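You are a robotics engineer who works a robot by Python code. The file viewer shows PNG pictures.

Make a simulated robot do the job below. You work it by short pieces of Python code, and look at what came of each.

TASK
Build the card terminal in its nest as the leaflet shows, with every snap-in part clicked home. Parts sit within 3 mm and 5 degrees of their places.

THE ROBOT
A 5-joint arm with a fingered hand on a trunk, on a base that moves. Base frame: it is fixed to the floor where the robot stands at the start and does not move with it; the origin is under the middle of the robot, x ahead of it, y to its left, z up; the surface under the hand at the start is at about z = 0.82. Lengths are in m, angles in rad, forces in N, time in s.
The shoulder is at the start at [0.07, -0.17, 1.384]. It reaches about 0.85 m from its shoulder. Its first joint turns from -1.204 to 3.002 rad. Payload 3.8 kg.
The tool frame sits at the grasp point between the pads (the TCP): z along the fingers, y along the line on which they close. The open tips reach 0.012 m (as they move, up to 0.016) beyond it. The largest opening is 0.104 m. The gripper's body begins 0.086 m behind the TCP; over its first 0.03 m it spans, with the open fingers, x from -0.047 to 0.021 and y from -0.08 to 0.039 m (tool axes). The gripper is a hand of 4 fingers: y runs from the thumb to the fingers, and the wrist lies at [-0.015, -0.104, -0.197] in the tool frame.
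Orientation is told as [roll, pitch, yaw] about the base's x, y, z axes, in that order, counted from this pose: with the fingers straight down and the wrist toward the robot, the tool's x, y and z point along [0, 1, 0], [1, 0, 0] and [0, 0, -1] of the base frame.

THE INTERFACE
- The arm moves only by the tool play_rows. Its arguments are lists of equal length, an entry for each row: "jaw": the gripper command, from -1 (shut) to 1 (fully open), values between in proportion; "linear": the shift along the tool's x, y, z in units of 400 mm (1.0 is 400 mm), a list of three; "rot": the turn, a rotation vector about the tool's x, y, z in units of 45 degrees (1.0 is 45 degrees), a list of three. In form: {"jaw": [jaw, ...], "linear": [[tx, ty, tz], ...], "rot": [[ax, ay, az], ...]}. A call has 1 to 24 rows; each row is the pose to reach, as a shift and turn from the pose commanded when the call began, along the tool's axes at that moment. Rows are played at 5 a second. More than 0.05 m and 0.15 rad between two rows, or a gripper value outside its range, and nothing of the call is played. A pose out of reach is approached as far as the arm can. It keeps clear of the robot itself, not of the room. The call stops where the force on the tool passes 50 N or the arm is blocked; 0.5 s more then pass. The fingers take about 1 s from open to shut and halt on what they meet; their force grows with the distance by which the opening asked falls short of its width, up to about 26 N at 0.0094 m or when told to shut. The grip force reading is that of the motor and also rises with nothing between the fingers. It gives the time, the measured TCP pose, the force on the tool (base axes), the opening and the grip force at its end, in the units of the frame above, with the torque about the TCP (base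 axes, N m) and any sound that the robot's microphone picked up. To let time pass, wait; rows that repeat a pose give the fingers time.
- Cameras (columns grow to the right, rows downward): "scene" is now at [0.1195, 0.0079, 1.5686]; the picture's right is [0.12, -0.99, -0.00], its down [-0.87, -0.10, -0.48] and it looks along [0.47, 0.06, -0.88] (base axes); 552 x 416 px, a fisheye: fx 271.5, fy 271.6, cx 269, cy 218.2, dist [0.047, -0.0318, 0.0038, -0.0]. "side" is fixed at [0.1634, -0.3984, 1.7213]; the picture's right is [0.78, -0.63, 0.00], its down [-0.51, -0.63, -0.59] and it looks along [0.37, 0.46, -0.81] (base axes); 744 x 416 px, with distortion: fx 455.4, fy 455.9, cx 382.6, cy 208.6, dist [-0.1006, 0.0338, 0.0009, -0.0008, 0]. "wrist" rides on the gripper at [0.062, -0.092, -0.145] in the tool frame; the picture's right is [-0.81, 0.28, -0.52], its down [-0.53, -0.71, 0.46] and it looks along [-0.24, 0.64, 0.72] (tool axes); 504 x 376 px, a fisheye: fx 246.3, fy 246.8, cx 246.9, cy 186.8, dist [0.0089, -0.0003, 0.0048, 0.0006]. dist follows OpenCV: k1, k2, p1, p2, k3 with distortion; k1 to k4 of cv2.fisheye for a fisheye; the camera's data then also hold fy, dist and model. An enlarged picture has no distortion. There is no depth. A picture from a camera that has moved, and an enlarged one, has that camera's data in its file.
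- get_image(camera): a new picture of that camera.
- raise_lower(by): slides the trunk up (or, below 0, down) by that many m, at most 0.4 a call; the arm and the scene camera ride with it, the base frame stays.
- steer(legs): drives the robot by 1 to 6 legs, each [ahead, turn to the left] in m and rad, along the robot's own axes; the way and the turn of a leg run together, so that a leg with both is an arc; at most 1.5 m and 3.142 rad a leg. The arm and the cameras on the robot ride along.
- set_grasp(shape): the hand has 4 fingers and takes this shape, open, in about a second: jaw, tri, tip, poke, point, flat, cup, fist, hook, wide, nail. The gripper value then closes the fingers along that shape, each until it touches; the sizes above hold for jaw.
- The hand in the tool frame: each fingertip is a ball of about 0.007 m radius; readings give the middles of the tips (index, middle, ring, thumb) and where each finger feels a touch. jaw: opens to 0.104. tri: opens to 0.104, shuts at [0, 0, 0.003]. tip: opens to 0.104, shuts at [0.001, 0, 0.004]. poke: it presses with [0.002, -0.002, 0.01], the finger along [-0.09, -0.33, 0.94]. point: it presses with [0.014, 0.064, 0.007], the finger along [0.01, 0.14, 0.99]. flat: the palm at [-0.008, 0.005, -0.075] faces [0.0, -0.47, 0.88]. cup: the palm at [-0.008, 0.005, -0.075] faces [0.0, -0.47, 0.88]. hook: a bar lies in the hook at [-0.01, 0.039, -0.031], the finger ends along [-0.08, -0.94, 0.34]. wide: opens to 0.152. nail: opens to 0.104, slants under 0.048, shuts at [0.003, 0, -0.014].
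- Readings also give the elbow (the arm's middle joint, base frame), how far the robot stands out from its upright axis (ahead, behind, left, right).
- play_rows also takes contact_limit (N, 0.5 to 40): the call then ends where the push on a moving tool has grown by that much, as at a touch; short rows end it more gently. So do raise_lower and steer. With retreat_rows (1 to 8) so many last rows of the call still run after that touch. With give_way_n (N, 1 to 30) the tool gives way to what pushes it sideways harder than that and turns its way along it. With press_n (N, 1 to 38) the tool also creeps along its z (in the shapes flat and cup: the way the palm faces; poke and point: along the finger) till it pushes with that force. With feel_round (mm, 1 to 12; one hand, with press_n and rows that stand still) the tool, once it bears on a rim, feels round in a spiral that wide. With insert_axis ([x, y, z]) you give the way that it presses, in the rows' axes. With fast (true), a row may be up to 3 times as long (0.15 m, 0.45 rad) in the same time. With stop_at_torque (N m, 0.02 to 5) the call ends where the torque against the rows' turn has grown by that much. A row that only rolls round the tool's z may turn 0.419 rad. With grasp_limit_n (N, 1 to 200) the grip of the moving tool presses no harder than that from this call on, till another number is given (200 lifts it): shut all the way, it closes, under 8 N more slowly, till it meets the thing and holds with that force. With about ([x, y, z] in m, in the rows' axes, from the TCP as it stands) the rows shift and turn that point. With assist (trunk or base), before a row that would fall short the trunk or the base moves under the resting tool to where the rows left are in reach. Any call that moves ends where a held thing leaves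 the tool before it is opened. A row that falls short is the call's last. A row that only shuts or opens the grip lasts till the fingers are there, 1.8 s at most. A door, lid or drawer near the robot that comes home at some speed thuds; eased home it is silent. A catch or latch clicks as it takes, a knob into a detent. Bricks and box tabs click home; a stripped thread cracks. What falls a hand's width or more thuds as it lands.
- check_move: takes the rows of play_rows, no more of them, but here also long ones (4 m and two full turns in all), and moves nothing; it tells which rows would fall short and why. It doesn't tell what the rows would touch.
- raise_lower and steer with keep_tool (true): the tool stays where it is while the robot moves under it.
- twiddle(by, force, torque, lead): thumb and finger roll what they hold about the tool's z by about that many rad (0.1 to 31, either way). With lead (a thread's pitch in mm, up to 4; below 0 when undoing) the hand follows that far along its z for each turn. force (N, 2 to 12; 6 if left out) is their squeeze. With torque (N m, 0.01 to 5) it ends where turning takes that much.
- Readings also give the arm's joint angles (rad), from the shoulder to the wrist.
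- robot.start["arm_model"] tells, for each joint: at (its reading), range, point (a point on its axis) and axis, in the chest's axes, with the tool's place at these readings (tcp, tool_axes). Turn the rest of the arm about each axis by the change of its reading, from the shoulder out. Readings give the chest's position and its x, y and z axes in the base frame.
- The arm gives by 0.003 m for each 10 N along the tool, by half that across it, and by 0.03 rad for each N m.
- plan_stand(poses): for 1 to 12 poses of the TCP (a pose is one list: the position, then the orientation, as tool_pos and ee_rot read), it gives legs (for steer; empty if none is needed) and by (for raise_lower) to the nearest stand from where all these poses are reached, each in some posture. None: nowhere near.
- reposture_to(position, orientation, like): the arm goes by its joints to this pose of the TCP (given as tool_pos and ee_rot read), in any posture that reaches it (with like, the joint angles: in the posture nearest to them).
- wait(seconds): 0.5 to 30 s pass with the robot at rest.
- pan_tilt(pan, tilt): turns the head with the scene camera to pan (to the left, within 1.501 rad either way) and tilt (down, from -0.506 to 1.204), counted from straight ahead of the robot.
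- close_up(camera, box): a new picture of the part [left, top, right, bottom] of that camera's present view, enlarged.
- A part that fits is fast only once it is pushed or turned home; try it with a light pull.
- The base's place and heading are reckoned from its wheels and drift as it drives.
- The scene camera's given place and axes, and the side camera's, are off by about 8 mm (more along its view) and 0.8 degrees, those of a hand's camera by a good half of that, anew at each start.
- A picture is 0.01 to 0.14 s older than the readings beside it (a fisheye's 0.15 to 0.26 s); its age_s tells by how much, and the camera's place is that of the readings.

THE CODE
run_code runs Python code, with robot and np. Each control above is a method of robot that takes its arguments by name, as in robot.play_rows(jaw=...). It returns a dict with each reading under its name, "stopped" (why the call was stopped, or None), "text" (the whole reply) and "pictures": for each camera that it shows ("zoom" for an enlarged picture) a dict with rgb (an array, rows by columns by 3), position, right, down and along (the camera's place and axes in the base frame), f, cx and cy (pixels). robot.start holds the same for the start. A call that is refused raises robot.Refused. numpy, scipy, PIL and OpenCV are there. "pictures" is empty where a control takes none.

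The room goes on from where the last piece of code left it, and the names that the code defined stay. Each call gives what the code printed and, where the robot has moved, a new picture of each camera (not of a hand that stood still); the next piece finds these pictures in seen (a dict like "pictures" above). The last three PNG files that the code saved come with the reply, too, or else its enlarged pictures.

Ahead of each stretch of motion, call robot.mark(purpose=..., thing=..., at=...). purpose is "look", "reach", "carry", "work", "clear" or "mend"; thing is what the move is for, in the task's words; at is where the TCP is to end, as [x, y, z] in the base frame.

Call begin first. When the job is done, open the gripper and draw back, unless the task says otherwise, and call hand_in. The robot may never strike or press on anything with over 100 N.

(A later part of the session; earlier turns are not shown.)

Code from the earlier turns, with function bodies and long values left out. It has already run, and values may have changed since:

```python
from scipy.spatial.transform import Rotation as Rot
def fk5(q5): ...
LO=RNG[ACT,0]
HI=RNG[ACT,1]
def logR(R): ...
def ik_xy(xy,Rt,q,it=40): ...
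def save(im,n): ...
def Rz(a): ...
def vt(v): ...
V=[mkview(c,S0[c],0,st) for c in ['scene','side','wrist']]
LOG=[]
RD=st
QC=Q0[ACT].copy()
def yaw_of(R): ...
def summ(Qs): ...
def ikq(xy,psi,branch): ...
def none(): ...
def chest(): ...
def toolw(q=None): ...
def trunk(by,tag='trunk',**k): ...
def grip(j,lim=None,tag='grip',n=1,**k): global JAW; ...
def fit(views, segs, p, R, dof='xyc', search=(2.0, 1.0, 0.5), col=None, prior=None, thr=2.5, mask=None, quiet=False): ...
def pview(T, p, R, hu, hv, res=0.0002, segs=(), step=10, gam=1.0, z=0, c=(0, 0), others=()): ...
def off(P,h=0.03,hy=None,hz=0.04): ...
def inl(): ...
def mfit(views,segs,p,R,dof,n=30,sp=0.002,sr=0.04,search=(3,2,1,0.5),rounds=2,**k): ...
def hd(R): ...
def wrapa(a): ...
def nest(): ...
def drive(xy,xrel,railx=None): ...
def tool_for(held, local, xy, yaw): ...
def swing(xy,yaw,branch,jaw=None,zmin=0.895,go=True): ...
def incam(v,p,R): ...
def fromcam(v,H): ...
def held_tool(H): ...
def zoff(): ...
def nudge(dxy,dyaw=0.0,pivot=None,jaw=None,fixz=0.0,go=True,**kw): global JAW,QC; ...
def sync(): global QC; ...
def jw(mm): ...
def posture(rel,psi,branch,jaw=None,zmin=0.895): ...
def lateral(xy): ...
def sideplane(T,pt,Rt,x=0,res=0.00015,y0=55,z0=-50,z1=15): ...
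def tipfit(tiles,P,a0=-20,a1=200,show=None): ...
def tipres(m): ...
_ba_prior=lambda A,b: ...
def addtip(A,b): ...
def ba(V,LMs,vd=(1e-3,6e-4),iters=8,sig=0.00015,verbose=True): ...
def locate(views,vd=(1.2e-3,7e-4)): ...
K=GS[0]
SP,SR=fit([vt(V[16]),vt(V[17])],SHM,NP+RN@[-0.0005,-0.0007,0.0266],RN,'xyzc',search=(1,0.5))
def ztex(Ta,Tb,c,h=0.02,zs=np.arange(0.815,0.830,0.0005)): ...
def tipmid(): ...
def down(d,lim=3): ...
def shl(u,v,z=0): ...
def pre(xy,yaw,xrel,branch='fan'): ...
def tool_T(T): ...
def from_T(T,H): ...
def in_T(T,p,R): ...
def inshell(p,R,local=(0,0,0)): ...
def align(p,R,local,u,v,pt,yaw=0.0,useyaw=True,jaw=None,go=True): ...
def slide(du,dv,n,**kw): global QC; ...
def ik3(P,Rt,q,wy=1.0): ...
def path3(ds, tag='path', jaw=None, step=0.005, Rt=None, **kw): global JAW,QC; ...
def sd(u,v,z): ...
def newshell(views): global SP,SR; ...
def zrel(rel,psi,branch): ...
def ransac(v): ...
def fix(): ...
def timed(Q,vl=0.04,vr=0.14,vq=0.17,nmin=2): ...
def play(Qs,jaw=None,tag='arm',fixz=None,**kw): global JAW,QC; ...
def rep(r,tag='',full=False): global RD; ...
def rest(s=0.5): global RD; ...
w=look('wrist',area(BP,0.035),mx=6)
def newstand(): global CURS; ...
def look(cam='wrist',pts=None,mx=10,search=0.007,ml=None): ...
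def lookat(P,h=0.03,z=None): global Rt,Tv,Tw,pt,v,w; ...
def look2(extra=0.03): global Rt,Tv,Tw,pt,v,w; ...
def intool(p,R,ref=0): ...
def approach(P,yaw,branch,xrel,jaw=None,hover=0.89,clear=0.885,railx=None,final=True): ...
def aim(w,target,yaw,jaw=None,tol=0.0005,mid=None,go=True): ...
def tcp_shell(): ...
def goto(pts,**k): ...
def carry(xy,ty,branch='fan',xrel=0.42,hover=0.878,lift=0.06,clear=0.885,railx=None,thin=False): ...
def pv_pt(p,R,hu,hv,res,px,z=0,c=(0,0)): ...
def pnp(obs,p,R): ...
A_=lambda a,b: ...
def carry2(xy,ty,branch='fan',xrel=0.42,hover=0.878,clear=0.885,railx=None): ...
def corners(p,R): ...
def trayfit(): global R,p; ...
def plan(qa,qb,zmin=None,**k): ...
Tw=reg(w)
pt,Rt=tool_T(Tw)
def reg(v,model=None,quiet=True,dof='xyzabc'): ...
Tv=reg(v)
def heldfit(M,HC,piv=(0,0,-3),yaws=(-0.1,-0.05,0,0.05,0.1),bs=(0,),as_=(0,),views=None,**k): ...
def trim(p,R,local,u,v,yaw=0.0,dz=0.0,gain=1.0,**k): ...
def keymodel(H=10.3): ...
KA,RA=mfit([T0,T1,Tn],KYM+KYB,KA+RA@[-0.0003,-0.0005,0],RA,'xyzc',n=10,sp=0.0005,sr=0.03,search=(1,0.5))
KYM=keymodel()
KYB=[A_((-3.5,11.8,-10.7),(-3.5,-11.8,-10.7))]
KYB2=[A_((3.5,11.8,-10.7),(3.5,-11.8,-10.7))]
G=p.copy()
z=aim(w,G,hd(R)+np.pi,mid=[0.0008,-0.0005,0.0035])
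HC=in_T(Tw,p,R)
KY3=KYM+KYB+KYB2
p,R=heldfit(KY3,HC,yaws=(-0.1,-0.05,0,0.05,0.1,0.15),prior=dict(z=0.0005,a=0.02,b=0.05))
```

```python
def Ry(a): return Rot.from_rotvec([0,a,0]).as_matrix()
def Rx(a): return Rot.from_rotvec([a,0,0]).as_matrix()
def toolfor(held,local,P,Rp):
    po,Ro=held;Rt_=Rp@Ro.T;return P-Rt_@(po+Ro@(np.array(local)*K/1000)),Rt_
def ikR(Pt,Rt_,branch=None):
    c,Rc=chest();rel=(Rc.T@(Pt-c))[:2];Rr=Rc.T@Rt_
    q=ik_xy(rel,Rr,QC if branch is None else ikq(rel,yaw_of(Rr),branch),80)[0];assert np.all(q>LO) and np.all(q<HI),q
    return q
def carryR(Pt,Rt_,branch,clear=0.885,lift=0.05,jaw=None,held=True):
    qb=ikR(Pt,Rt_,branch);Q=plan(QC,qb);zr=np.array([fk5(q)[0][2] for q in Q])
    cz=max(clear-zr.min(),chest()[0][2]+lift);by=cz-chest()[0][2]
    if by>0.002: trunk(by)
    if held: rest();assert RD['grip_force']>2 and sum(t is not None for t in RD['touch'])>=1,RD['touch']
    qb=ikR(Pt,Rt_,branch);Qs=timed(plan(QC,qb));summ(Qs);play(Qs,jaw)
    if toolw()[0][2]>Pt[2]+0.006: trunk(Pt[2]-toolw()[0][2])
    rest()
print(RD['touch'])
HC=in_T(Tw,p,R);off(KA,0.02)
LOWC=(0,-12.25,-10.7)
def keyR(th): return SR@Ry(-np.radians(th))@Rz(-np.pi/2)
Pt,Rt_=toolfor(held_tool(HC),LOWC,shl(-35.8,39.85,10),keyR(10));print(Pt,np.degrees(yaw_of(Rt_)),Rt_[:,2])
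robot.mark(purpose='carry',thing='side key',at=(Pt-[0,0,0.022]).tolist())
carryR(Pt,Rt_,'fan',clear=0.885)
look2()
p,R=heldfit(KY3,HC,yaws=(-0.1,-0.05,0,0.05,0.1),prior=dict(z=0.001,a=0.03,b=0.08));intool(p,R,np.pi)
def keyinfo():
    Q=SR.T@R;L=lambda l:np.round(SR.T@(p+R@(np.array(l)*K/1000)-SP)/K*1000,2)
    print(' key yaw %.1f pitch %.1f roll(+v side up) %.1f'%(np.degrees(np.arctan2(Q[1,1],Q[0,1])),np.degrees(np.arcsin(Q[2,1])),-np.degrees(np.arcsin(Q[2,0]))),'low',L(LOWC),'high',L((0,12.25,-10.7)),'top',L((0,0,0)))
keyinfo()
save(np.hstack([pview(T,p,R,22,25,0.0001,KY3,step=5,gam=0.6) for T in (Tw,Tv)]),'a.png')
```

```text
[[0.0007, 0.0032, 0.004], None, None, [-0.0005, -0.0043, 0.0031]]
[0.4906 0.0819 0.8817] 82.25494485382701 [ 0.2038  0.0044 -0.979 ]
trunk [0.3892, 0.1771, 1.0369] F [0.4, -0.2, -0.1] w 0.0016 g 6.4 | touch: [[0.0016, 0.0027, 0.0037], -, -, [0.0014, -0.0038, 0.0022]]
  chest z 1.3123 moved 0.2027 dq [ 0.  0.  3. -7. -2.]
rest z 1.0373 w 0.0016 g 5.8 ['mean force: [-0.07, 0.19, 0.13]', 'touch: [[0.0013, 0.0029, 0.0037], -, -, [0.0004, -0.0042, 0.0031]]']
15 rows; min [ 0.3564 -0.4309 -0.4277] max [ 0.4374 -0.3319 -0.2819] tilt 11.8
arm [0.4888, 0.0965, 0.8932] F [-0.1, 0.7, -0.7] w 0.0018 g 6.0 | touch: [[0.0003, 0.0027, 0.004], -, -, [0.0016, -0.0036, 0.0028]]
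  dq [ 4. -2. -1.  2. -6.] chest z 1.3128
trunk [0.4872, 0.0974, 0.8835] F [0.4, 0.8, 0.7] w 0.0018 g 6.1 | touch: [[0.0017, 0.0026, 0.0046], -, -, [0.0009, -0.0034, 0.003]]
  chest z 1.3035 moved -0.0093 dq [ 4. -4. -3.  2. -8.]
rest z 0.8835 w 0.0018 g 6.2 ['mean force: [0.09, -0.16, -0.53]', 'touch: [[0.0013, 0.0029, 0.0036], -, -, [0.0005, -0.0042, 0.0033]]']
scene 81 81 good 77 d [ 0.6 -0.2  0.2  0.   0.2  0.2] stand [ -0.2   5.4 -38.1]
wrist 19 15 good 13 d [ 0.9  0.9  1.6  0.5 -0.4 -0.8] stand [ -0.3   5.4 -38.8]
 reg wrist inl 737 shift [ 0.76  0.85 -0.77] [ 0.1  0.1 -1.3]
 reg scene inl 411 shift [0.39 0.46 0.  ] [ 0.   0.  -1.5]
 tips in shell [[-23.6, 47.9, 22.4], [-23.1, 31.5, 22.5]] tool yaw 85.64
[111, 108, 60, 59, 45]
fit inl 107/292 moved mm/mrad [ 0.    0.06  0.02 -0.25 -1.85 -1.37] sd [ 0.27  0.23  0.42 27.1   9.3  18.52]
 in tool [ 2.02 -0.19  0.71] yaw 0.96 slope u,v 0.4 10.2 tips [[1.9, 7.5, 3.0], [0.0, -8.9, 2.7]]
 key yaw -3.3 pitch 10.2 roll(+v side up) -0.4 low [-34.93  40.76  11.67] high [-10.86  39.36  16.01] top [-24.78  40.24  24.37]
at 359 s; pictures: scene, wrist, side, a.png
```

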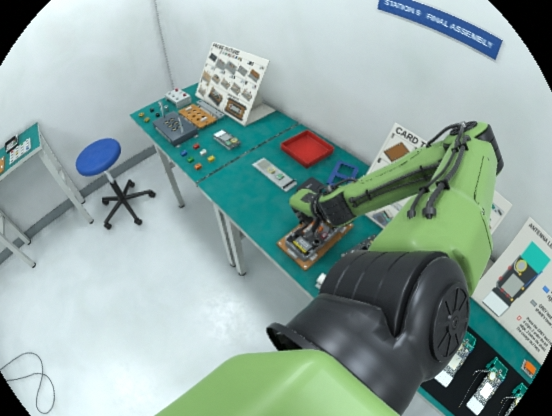

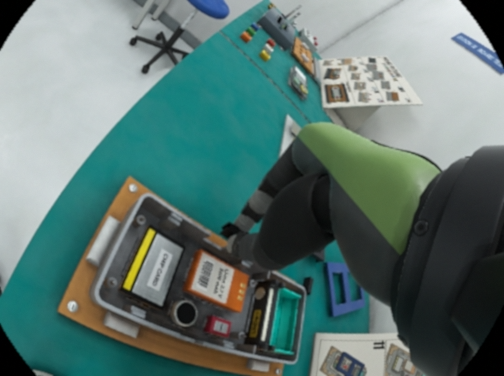

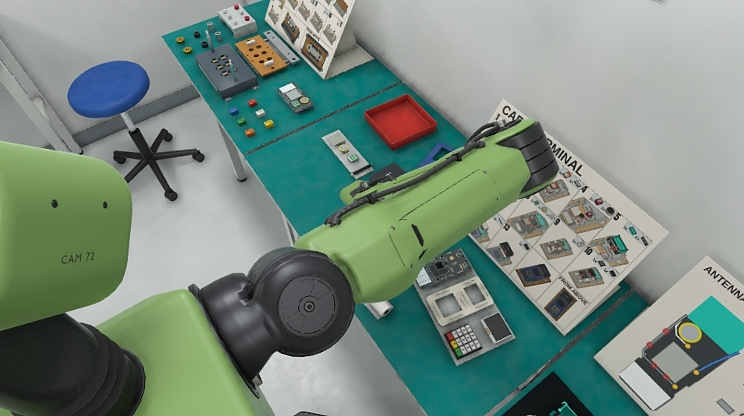

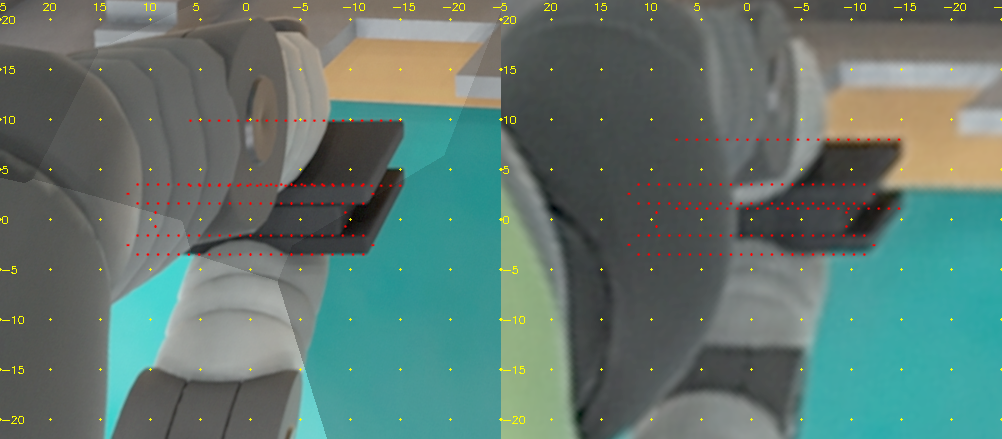

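```python
HC=in_T(Tw,p,R)
def Rcur(): return fk5(QC)[1]
def mv(ds,dR=None,**k):
    # shell-frame TCP shifts (mm); the hand keeps its tilt, turned by dR (shell frame)
    Rc=chest()[1];Rt_=Rcur() if dR is None else Rc.T@SR@dR@SR.T@Rc@Rcur()
    return path3([sd(*d) for d in ds],Rt=Rt_,**k)
mv([(-0.7,-0.3,-2)],Rz(np.radians(1.8)))
down(0.0120,1.5);rest()
look2()
def keyfit(yaws=(-0.1,-0.05,0,0.05,0.1),as_=(0,),**k):
    global p,R
    p,R=heldfit(KY3,HC,yaws=yaws,as_=as_,prior=dict(z=0.0005,a=0.05,b=0.05),**k);intool(p,R,np.pi);keyinfo()
    save(np.hstack([pview(T,p,R,16,25,0.00008,KY3,step=5,gam=0.6) for T in (Tw,Tv)]),'a.png')
    save(np.hstack([pview(T,SP,SR,18,12,0.00006,c=(-30,39.85*SGN),step=5,gam=0.6) for T in (Tw,Tv)]),'b.png')
SGN=1;keyfit()
```

```text
tilt max 11.9 1 rows
path [0.4898, 0.0959, 0.8815] F [0.1, 0.1, 0.6] w 0.0018 g 5.5 | touch: [[0.0009, 0.0031, 0.0041], -, -, [0.001, -0.0044, 0.0027]]
  dq [  7. -12.  -7.  10. -11.] chest z 1.305
trunk [0.4895, 0.0953, 0.8682] F [0.1, 1.3, 0.6] w 0.0018 g 5.2 | touch: [[0.0015, 0.0033, 0.0043], -, -, [0.0007, -0.0042, 0.0034]]
  chest z 1.2928 moved -0.0122 dq [ 6. -8. -7.  8. -8.]
rest z 0.8684 w 0.0018 g 6.1 ['mean force: [0.05, 0.41, 0.07]', 'touch: [[0.0006, 0.0027, 0.004], -, -, [0.0012, -0.0041, 0.0033]]']
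scene 89 92 good 84 d [ 0.9  0.7 -0.5  0.   0.2  0.3] stand [ -1.2   5.8 -38.4]
wrist 13 13 good 11 d [ 2.2 -0.3  0.7  1.5  0.5 -0.7] stand [ -0.1   5.2 -38.2]
 reg wrist inl 719 shift [ 0.75  0.86 -0.87] [ 0.1  0.1 -1.5]
 reg scene inl 414 shift [0.37 0.56 0.01] [ 0.  0. -1.]
 tips in shell [[-23.6, 47.6, 9.3], [-23.2, 31.0, 9.5]] tool yaw 87.15
[113, 113, 108, 67, 53]
fit inl 116/292 moved mm/mrad [ 0.08 -0.03  0.06 -0.82 -1.09 -7.17] sd [ 0.2   0.23  0.3  23.32  9.51 16.65]
 in tool [ 2.49 -0.42  0.39] yaw 2.22 slope u,v 0.3 6.6 tips [[1.9, 7.5, 3.0], [0.5, -9.1, 2.5]]
 key yaw -0.6 pitch 6.6 roll(+v side up) -0.2 low [-36.02  39.75  -0.62] high [-11.68  39.5    2.2 ] top [-25.08  39.68  11.42]
at 362 s; pictures: scene, wrist, side, a.png, b.png
```

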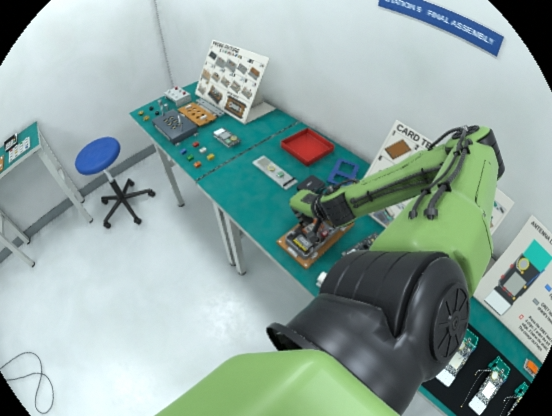

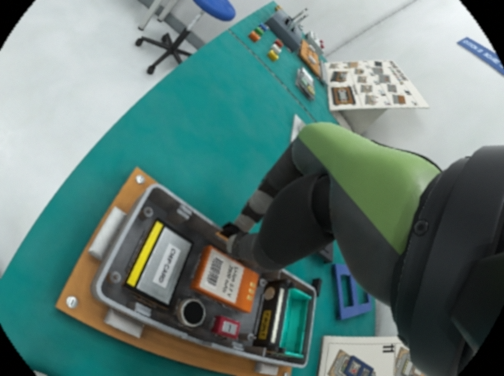

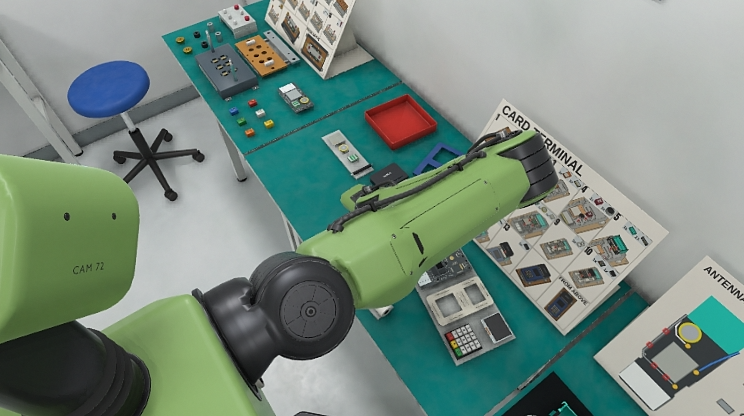

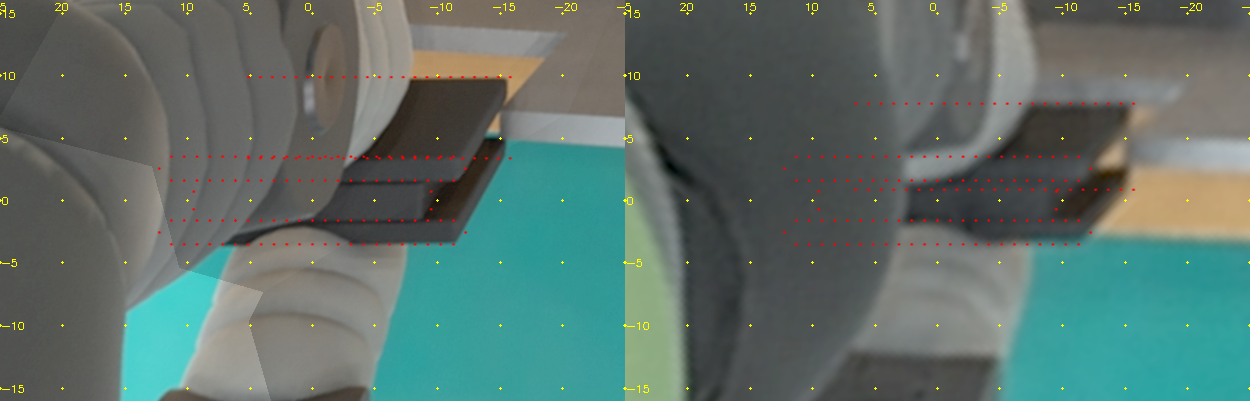

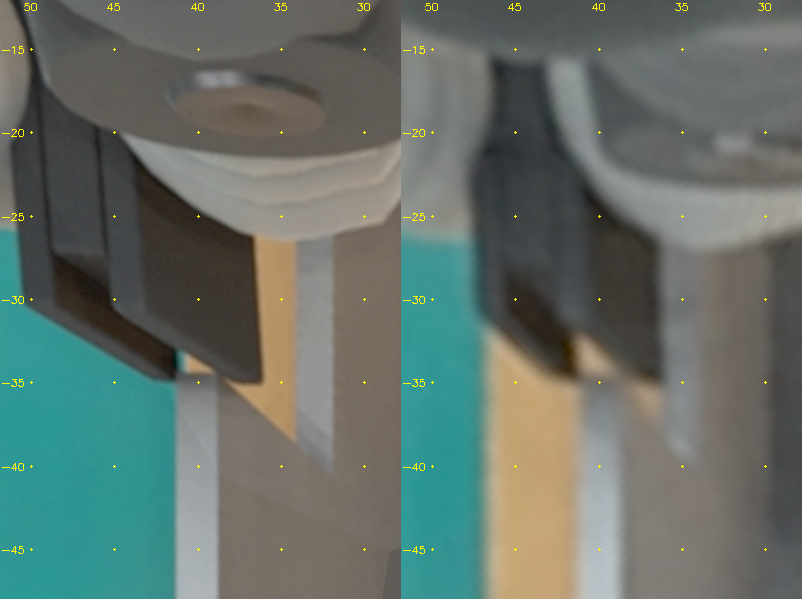

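```python
HC=in_T(Tw,p,R)
mv([(0,-0.3,0),(-2.0,-0.3,-0.3)],step=0.001);rest()
look2();keyfit(yaws=(-0.05,0,0.05),as_=(-0.05,0,0.05))
```

```text
tilt max 12.0 4 rows
path [0.4867, 0.096, 0.8687] F [0.1, 0.3, 0.2] w 0.0019 g 6.0 | touch: [[0.001, 0.0029, 0.0041], -, -, [0.0011, -0.0039, 0.0034]]
  dq [ 2.  2. -2.  2. -3.] chest z 1.2917
rest z 0.8687 w 0.0012 g 5.7 ['mean force: [0.08, 0.03, -0.07]', 'touch: [[0.0011, 0.0029, 0.0036], -, -, [0.0008, -0.0036, 0.0028]]']
scene 91 93 good 88 d [ 0.7  0.3 -0.2  0.   0.1  0.2] stand [ -0.8   5.6 -38.4]
wrist 14 12 good 10 d [ 0.8  0.6 -0.2  0.7  0.2 -0.8] stand [ -0.6   5.1 -38.5]
 reg wrist inl 634 shift [ 0.35  0.6  -0.96] [0.  0.  1.8]
 reg scene inl 398 shift [-0.05  0.21  0.01] [0.  0.  0.6]
 tips in shell [[-25.6, 47.8, 8.5], [-25.8, 30.2, 8.2]] tool yaw 87.38
[115, 113, 111, 111, 104, 103, 102, 98, 41]
fit inl 110/292 moved mm/mrad [  0.17  -0.16  -0.03  -2.46  10.76 -17.01] sd [ 0.21  0.35  0.32 30.48  9.44 20.33]
 in tool [ 2.96 -0.71  0.53] yaw 1.82 slope u,v 0.2 6.8 tips [[1.9, 7.5, 3.0], [1.2, -10.2, 2.8]]
 key yaw -0.8 pitch 6.8 roll(+v side up) -0.2 low [-38.43  39.75  -1.69] high [-14.1   39.42   1.2 ] top [-27.53  39.64  10.38]
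at 364 s; pictures: scene, wrist, side, a.png, b.png
```

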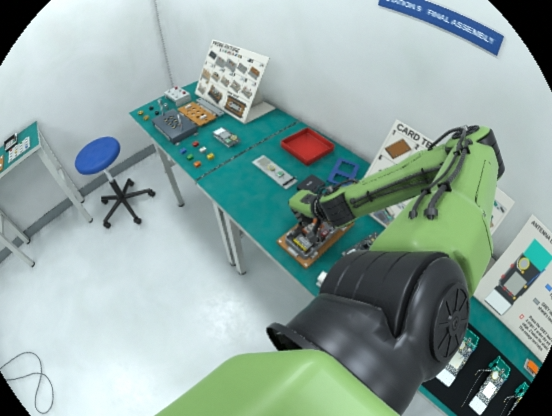

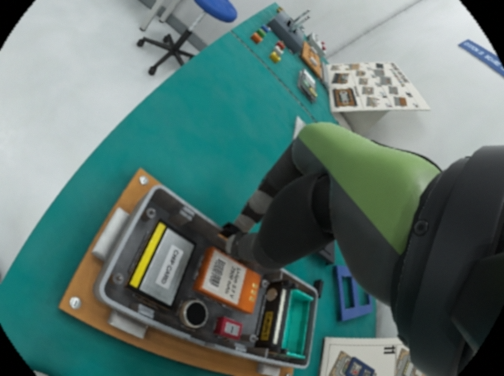

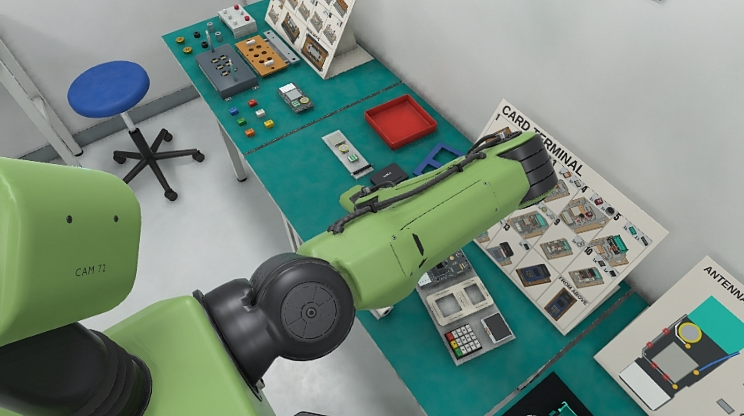

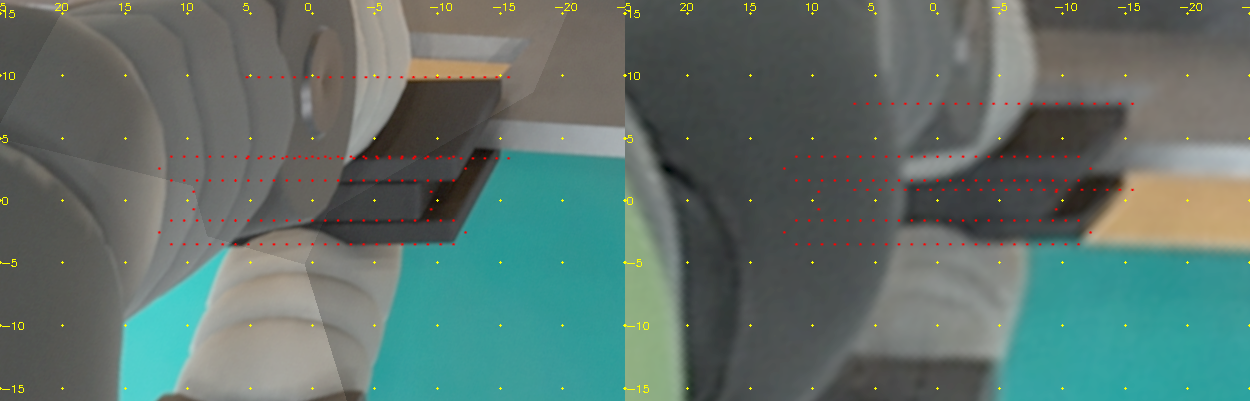

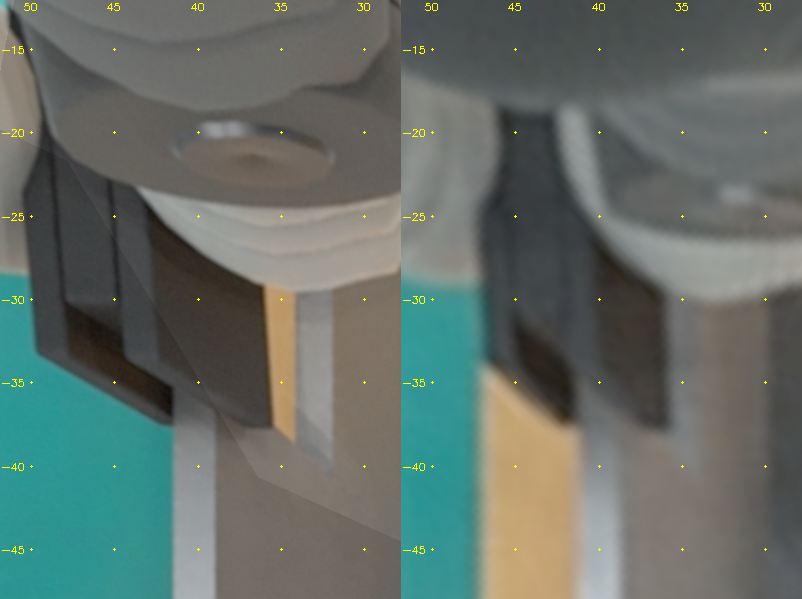

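```python
Pw,Rw=toolw()
for th in (3,5,10):
    D=SR@Ry(np.radians(th))@SR.T;c_,Rc_=chest()
    q=ikR(Pw,D@Rw);print(th,'dz',(toolw(q)[0]-Pw)*1000)
    q=ik3(fk5(QC)[0],Rc_.T@D@Rw,QC);print('  ik3 rot',np.degrees(SR.T@logR(toolw(q)[1]@Rw.T)))
q=ik3(fk5(QC)[0]-[0,0,0.009],Rcur(),QC);print('down 9',np.degrees(SR.T@logR(toolw(q)[1]@Rw.T)))
none()
```

```text
3 dz [-0.002  -0.     -6.5239]
  ik3 rot [-0.5512  1.0038 -1.2021]
5 dz [ -0.0035  -0.0006 -10.2604]
  ik3 rot [ 0.555   1.7775 -1.5883]
10 dz [ -0.0052   0.0002 -17.4885]
  ik3 rot [ 3.3723  6.1273 -1.3773]
down 9 [2.0483 1.0165 0.9308]
at 364 s; pictures: none, as the robot has not moved
```

```python
wv_=[x for x in V[-9:] if x['cam']=='wrist'];print(len(wv_),[len(x['tiles']) for x in wv_],[x['rd']['time'] for x in wv_])
def sideview(T,p,R,x=3.5,segs=(),hu=10,hv=16,res=0.00005,cz=-5):
    Rs_=np.stack([R[:,2],-R[:,1],R[:,0]],1)
    return pview(T,p+R[:,0]*x*K/1000,Rs_,hu,hv,res,segs,step=5,gam=0.55,c=(cz,0))
ims=[]
for x in wv_[-4:]:
    T=vt(x);ims.append(sideview(T,*from_T(T,HC)))
save(np.vstack([np.hstack(ims[:2]),np.hstack(ims[2:])]),'a.png')
```

```text
5 [1, 9, 17, 17, 17] [348.9, 350.5, 358.9, 361.9, 363.7]
at 364 s; pictures: a.png
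```

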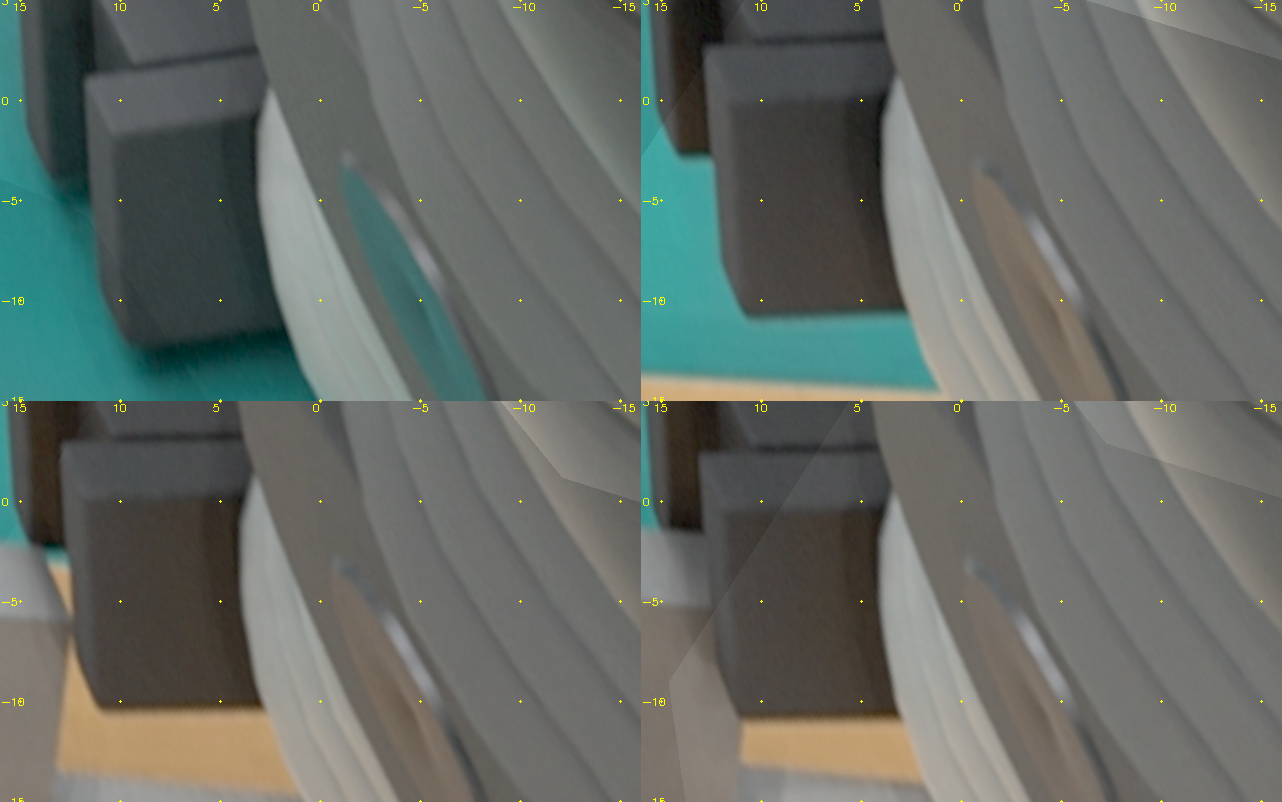

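```python
def keymodel2():
    m=[A_((3.5,-11.3,0),(3.5,-3,0)),A_((-3.5,8,0),(-3.5,-11.3,0)),A_((1.6,-9,0),(1.6,-2,0)),A_((-1.6,-9,0),(-1.6,3,0)),A_((3.5,-11.3,-10.6),(3.5,-3,-10.6))]
    m+=[A_((1.8,-12,0),(3.3,-12,0)),A_((-1.8,-12,0),(-3.3,-12,0)),A_((-1.4,-9.3,0),(1.4,-9.3,0)),A_((1.8,-12,-10.6),(3.3,-12,-10.6)),A_((-1.8,-12,-10.6),(-3.3,-12,-10.6))]
    return m
KY4=keymodel2();LOWC=(0,-12,-10.6)
def keyfit2(zt=0.5,pitch=0.0):
    global p,R
    best=(-1,)
    for yw in (-2,0,2,4,6):
      for dx in (1.5,2.5):
        R1=Rt@np.array([[0,-1,0],[-1,0,0],[0,0,-1.]])@Rx(np.radians(pitch))@Rz(np.radians(yw));p1=pt+Rt@np.array([dx,-0.6,zt])/1000
        q=fit([Tw],KY4,p1,R1,'xybc',search=(1,0.6,0.4),prior=dict(b=0.02),quiet=True)
        if inl()>best[0]: best=(inl(),)+q
    p,R=best[1:];print(best[0]);intool(p,R,np.pi);keyinfo()
    save(np.hstack([pview(Tw,p,R,16,25,0.00008,KY4,step=5,gam=0.6),sideview(Tw,p,R)]),'a.png')
keyfit2()
```

```text
49
 in tool [ 2.15 -0.7   0.5 ] yaw -0.05 slope u,v -1.7 11.5 tips [[1.9, 7.5, 3.0], [1.2, -10.2, 2.8]]
 key yaw -3.0 pitch 11.5 roll(+v side up) 1.8 low [-36.35  40.45  -2.2 ] high [-12.6   39.19   2.55] top [-26.74  39.6   10.58]
at 364 s; pictures: a.png
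```

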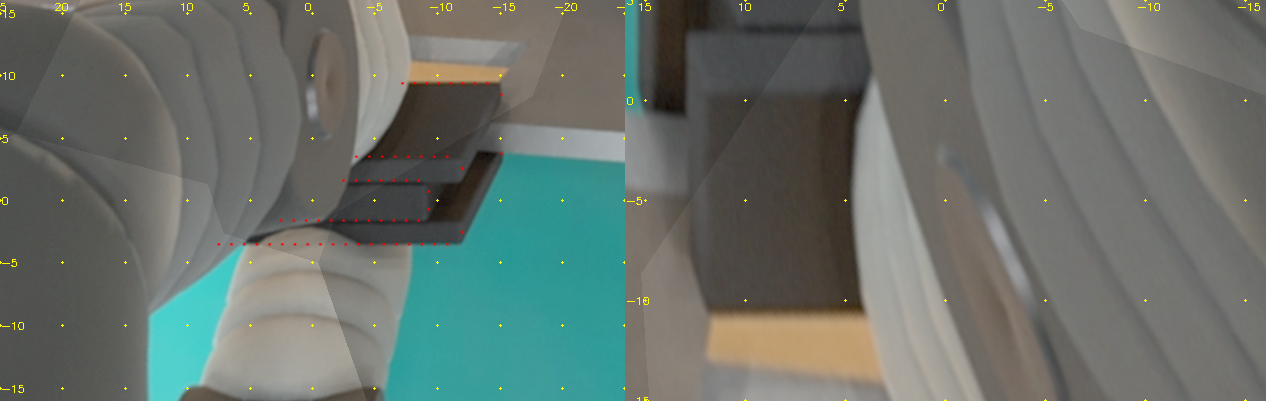

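```python
from scipy.optimize import brentq
def keypath(wps,local=(0,-9.3,-10.6),n=None,go=True,**kw):
    # wps: (du,dv,dz,dpitch,dyaw) of a point on the key, from now; the hand rolls by what the five joints need
    Pw,Rw=toolw();W=Pw+Rw@(Rt.T@(p+R@(np.array(local)*K/1000)-pt));Qs=[];prev=np.zeros(5);roll=0
    for wp in wps:
        wp=np.array(wp,float);m=max(1,int(np.ceil(max(np.abs(wp-prev)[:3].max()/1.5,np.abs(wp-prev)[3:].max()/2.0))))
        for i in range(m):
            a=prev+(wp-prev)*(i+1)/m
            def sol(ro):
                D=SR@Rz(np.radians(a[4]))@Rx(np.radians(ro))@Ry(-np.radians(a[3]))@SR.T;P=W+sd(*a[:3])+D@(Pw-W);q=ikR(P,D@Rw);return q,toolw(q)[0][2]-P[2]
            r0,r1=roll,roll+0.3;f0,f1=sol(r0)[1],sol(r1)[1]
            for _ in range(12):
                if abs(f1)<1e-6: break
                r0,r1,f0=r1,r1-np.clip(f1*(r1-r0)/(f1-f0),-2,2),f1;f1=sol(r1)[1]
            roll=r1;Qs.append(sol(roll)[0])
        prev=wp;print(wp,'roll %.1f'%roll)
    if go:
        r=play(Qs,None,'path',**kw);return r
keypath([(-0.3,-0.2,-0.2,-1,2.5),(-0.5,-0.2,-0.5,-6,2.5),(-0.6,-0.2,-1.2,-9.5,2.5),(-0.5,-0.2,-4,-10.5,2.5),(-0.4,-0.2,-9,-11.5,2.5)],go=False);none()
```

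```text
[-0.3 -0.2 -0.2 -1.   2.5] roll -2.5
[-0.5 -0.2 -0.5 -6.   2.5] roll -1.6
[-0.6 -0.2 -1.2 -9.5  2.5] roll -1.0
[ -0.5  -0.2  -4.  -10.5   2.5] roll -4.4
[ -0.4  -0.2  -9.  -11.5   2.5] roll -3.2
at 364 s; pictures: none, as the robot has not moved
```

```python
keypath([(-0.3,-0.2,-0.2,-1,2.5),(-0.5,-0.2,-0.5,-6,2.5),(-0.6,-0.2,-1.5,-9.8,2.5)],contact_limit=3);rest()
look2();keyfit2()
save(np.hstack([pview(T,SP,SR,18,12,0.00006,c=(-27,39.85*SGN),step=5,gam=0.6) for T in (Tw,Tv)]),'b.png')
```

```text
[-0.3 -0.2 -0.2 -1.   2.5] roll -2.5
[-0.5 -0.2 -0.5 -6.   2.5] roll -1.6
[-0.6 -0.2 -1.5 -9.8  2.5] roll -5.0
path [0.487, 0.097, 0.8564] F [1.0, 0.0, 1.7] w 0.0008 g 5.9 | touch: [[0.0005, 0.0034, 0.0042], -, -, [0.0023, -0.0065, 0.0062]] | stopped in row 7: the force on the tool changed by as much as was asked; the commanded pose now lies on the row's line, as far along as the tool got
  dq [  63. -106.   59. -117. -151.] chest z 1.2916
STOPPED stopped in row 7: the force on the tool changed by as much as was asked; the commanded pose now lies on the row's line, as far along as the tool got
rest z 0.8564 w 0.0008 g 6.0 ['mean force: [1.17, 0.3, 2.62]', 'touch: [[0.0014, 0.0034, 0.0043], -, -, [0.0017, -0.0067, 0.006]]']
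scene 85 87 good 82 d [ 0.6  0.4 -0.3  0.   0.2  0.2] stand [ -0.8   5.7 -38.3]
wrist 3 3 good 3 d [-0.7 -0.2  0.2  0.   0.4 -0. ] stand [ -0.5   5.5 -39.2]
 reg wrist inl 715 shift [-0.19  0.34 -1.01] [0.1 0.  3.3]
 reg scene inl 490 shift [-0.45  0.15  0.01] [0.  0.  1.1]
 tips in shell [[-25.1, 48.5, -5.0], [-24.5, 30.9, -3.4]] tool yaw 89.40
47
 in tool [ 1.65 -0.88  0.5 ] yaw -3.42 slope u,v -0.1 6.2 tips [[2.1, 7.5, 4.3], [1.2, -10.2, 2.8]]
 key yaw -4.0 pitch 6.2 roll(+v side up) 0.2 low [-35.9   40.94 -13.02] high [-11.84  39.24 -10.5 ] top [-25.14  40.14  -1.19]
at 366 s; pictures: scene, wrist, side, a.png, b.png
```

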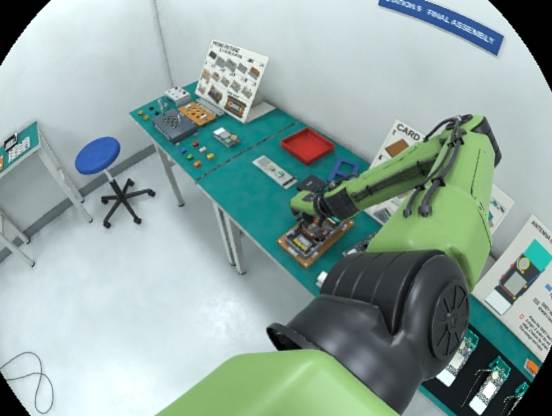

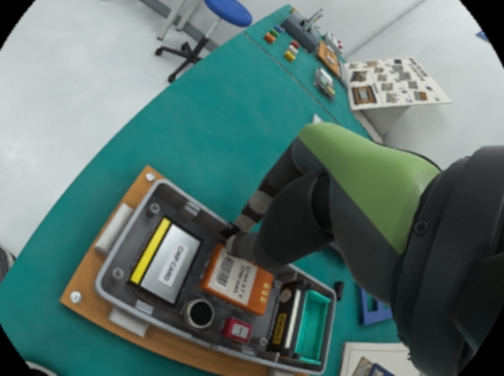

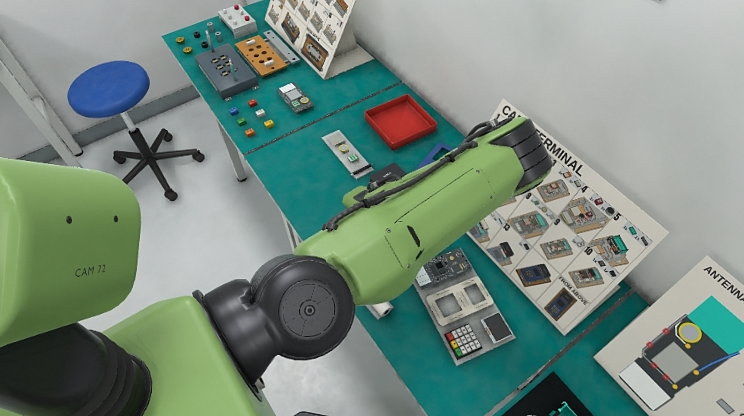

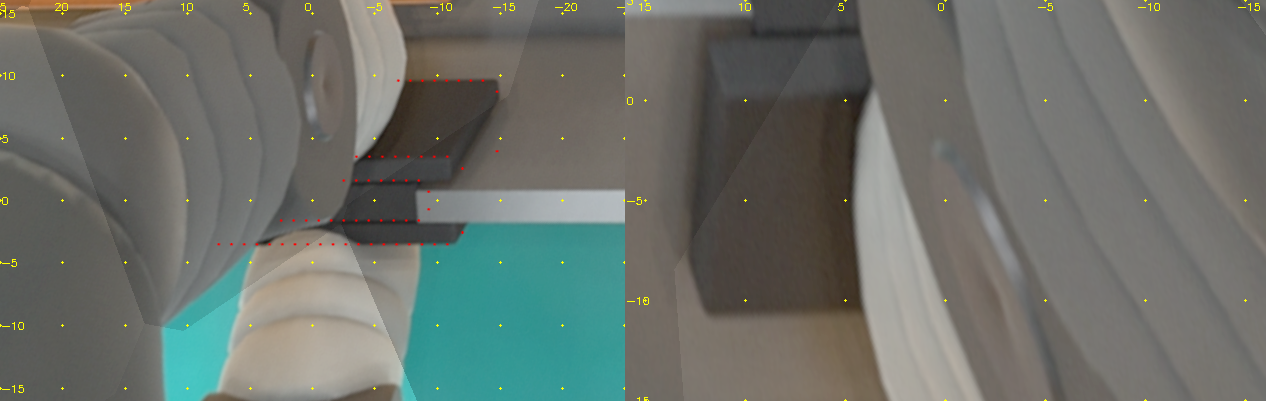

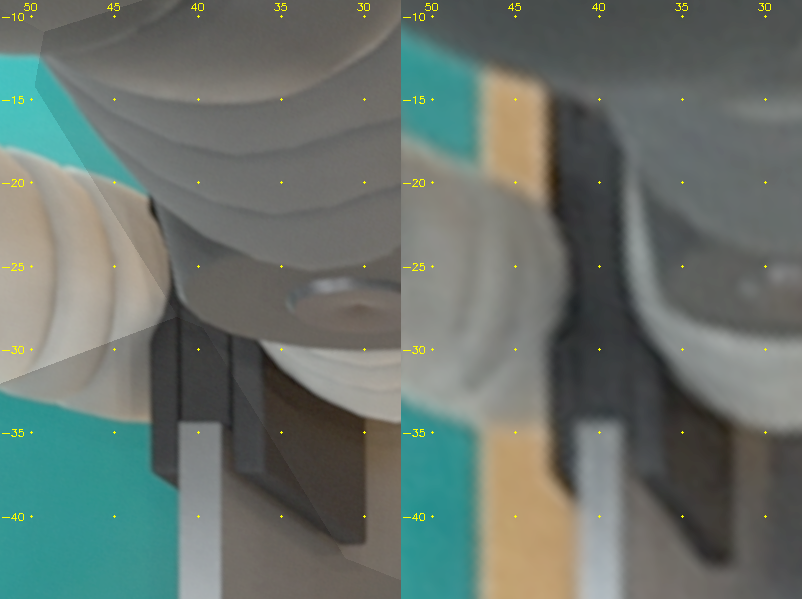

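```python
robot.mark(purpose='work',thing='side key',at=(toolw()[0]-[0,0,0.001]).tolist())
grip(-1,12)
r=down(0.006,10)
none()
```

```text
grip [0.488, 0.0962, 0.8565] F [0.8, -0.7, 1.9] w 0.001 g 12.2 | mean force: [0.79, 0.0, 2.25] | touch: [[0.0014, 0.0027, 0.0037], -, -, [0.0011, -0.0049, 0.0039]]
  tips [[2.3, 7.8, 5.3], [-7.6, -2.0, -58.2], [-25.0, -3.6, -65.0], [0.9, -9.0, 2.4]]
trunk [0.4867, 0.0979, 0.8559] F [1.4, 0.6, 0.2] w 0.0009 g 12.3 | touch: [[0.0008, 0.0038, 0.0038], -, -, [0.0009, -0.0051, 0.0031]] | stopped: contact
  chest z 1.2886 moved -0.0031 dq [0. 7. 2. 0. 7.]
at 368 s; pictures: scene, wrist, side
```

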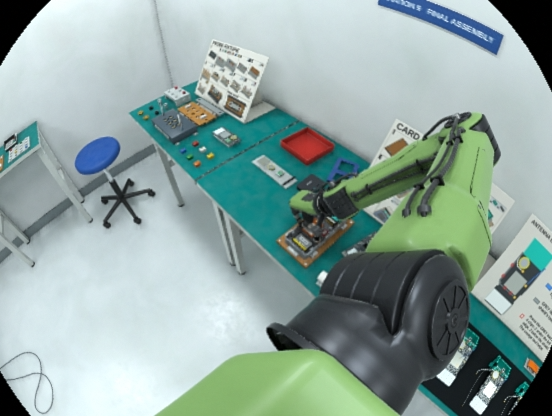

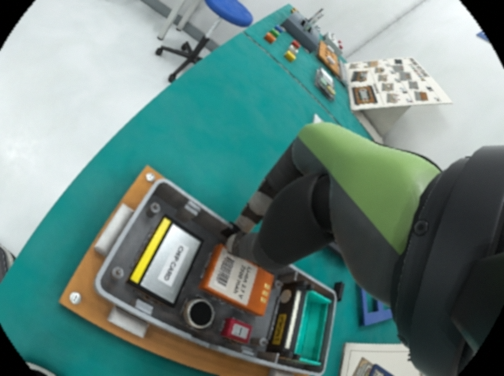

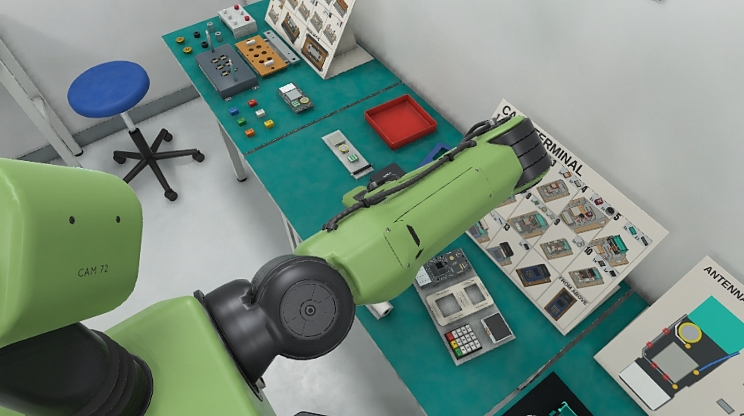

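```python
print([ (t,r_.get('heard')) for t,r_ in LOG[-12:] if isinstance(r_,dict)])
grip(-1,20)
r=down(0.010,20);rest()
look2()
save(np.hstack([pview(T,SP,SR,18,12,0.00006,c=(-27,39.85*SGN),step=5,gam=0.6) for T in (Tw,Tv)]),'b.png')
```

```text
[('arm', None), ('trunk', None), ('wait', None), ('path', None), ('trunk', None), ('wait', None), ('path', None), ('wait', None), ('path', None), ('wait', None), ('grip', None), ('trunk', None)]
grip [0.4868, 0.0981, 0.8559] F [0.5, -1.2, 1.6] w 0.001 g 20.2 | mean force: [0.95, -0.28, 2.78] | touch: [[0.0014, 0.0027, 0.0036], -, -, [0.0015, -0.0048, 0.004]]
  tips [[0.5, 7.3, 4.5], [-7.9, -2.0, -58.8], [-25.0, -3.6, -65.0], [0.9, -9.0, 2.4]]
trunk [0.486, 0.0987, 0.8542] F [2.9, -5.6, 11.6] w 0.0006 g 20.1 | touch: [[0.0009, 0.0022, 0.0042], -, -, [0.0003, -0.0057, 0.004]] | stopped: contact
  chest z 1.2866 moved -0.0021 dq [-5. 25.  1. -6. 25.]
rest z 0.8542 w 0.0005 g 19.7 ['mean force: [2.34, -5.99, 11.56]', 'touch: [[0.0014, 0.0018, 0.0041], -, -, [0.0009, -0.0083, 0.0057]]']
scene 84 85 good 80 d [ 0.8  0.4 -0.3  0.   0.1  0.1] stand [ -1.    5.5 -38.3]
wrist 4 4 good 3 d [ 0.2  0.3 -0.3  1.2  0.3 -0.5] stand [  0.1   5.3 -38.8]
 reg wrist inl 709 shift [-0.25  1.07 -0.34] [-0.   0.  -2.5]
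 reg scene inl 497 shift [-0.7   0.88  0.01] [ 0.   0.  -2.6]
 tips in shell [[-25.0, 48.2, -5.3], [-22.9, 33.0, -4.5]] tool yaw 89.60
at 370 s; pictures: scene, wrist, side, b.png
```

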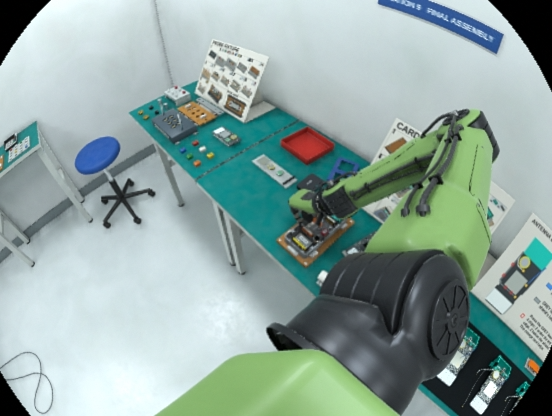

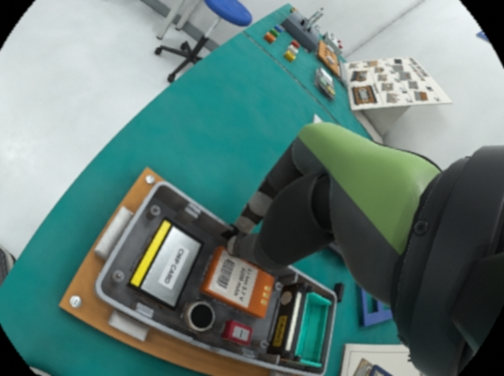

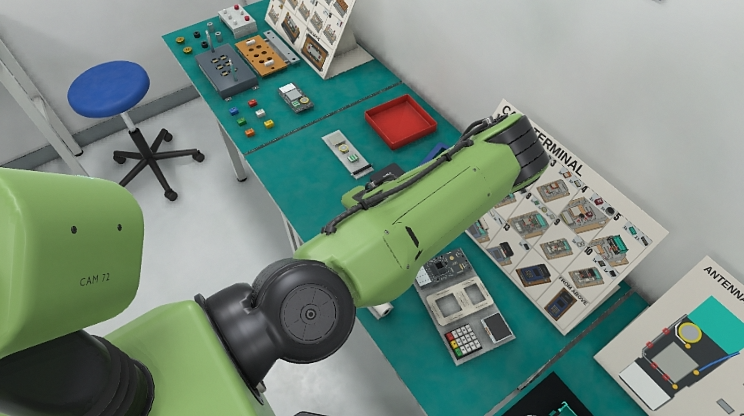

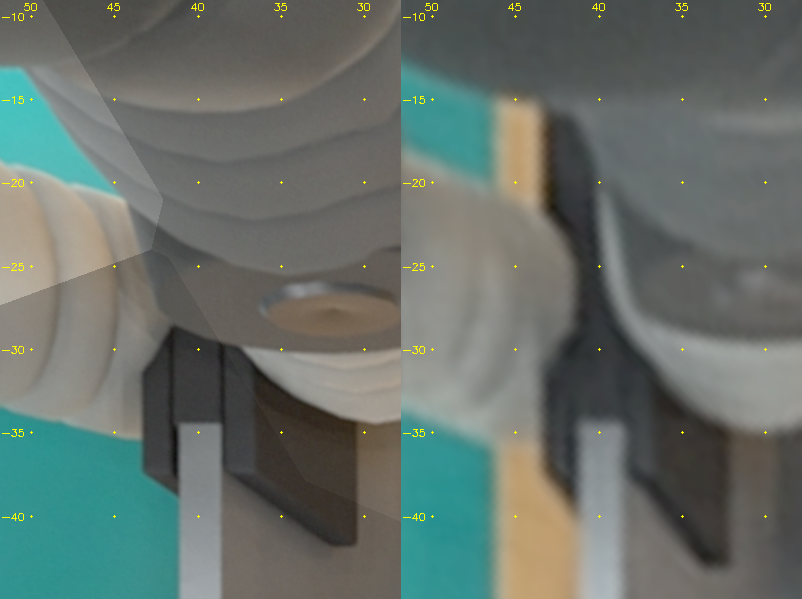

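```python
grip(jw(11),9);trunk(0.014);grip(-1,12)
look2()
print(tcp_shell())
none()
```

```text
grip [0.4866, 0.1019, 0.8555] F [-0.1, -0.5, 3.8] w 0.0114 g 0.0 | mean force: [1.14, -2.73, 6.16] | touch: [-, -, -, [0.0015, -0.0177, 0.011]]
  tips [[1.0, 10.4, 3.9], [-7.9, -2.0, -58.8], [-24.8, -4.4, -66.0], [-1.1, -14.8, 2.9]]
trunk [0.4863, 0.1004, 0.8679] F [-0.4, 0.5, 0.6] w 0.0118 g 0.1 
  chest z 1.3 moved 0.0154 dq [ 0. -2.  0. -1. -2.]
grip [0.486, 0.1006, 0.8682] F [0.3, 0.0, 0.3] w 0.0002 g 12.4 | mean force: [0.17, -0.13, 0.0]
  tips [[2.0, 2.8, 4.2], [-8.9, -2.8, -48.9], [-25.3, -6.9, -57.1], [-0.6, -6.7, 2.7]]
scene 85 87 good 84 d [ 0.5 -0.3  0.2 -0.  -0.1 -0.1] stand [ -0.5   5.2 -38.2]
wrist 1 2 good 2 d [-0.1  0.2 -0.   0.4  0.   0.1] stand [ -0.    5.4 -38.4]
 reg wrist inl 677 shift [-0.28  0.86 -0.86] [ 0.1  0.1 -1.9]
 reg scene inl 494 shift [-0.58  0.54  0.01] [ 0.  0. -1.]
 tips in shell [[-25.7, 47.4, 7.3], [-23.4, 37.9, 9.1]] tool yaw 89.59
[-24.1872  44.5912  11.7156]
at 374 s; pictures: scene, wrist, side
```

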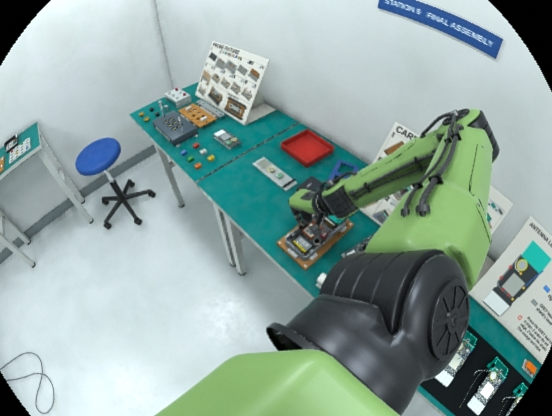

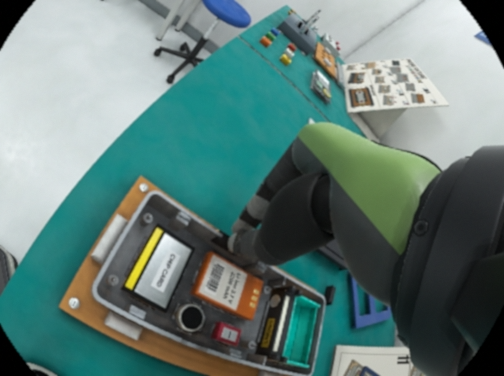

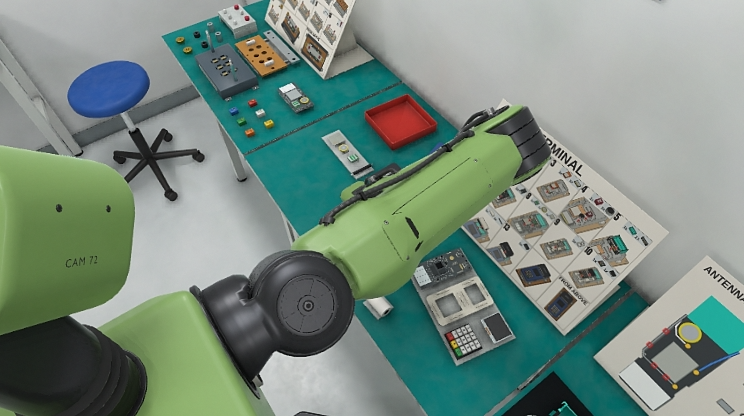

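```python
mv([(0,-2.2,-0.5)])
r=down(0.012,15);rest()
look2()
save(np.hstack([pview(T,SP,SR,18,12,0.00006,c=(-27,39.85*SGN),step=5,gam=0.6) for T in (Tw,Tv)]),'b.png')
```

```text
tilt max 6.8 1 rows
path [0.4851, 0.0988, 0.8676] F [-0.1, -1.0, 0.3] w 0.0002 g 12.2 
  dq [  5.  -7.   4.  -3. -13.] chest z 1.3001
trunk [0.4868, 0.1015, 0.864] F [0.0, -0.7, 4.6] w 0.0002 g 11.9 | stopped: contact
  chest z 1.2944 moved -0.0057 dq [ 3.  7.  4. -3.  1.]
rest z 0.8631 w 0.0002 g 8.9 ['mean force: [-0.54, 0.38, 3.48]']
scene 84 85 good 81 d [ 0.6  0.1 -0.   0.  -0.  -0. ] stand [ -0.8   5.4 -38.2]
wrist 4 5 good 4 d [-0.8  0.1 -0.2  1.   0.3  0.2] stand [  0.4   5.7 -38.9]
 reg wrist inl 695 shift [ 0.06  0.62 -0.06] [-0.  -0.1 -2.1]
 reg scene inl 513 shift [-0.37  0.58  0.01] [ 0.   0.  -2.1]
 tips in shell [[-27.0, 47.6, 2.8], [-22.8, 38.0, 4.1]] tool yaw 89.63
at 376 s; pictures: scene, wrist, side, b.png
```

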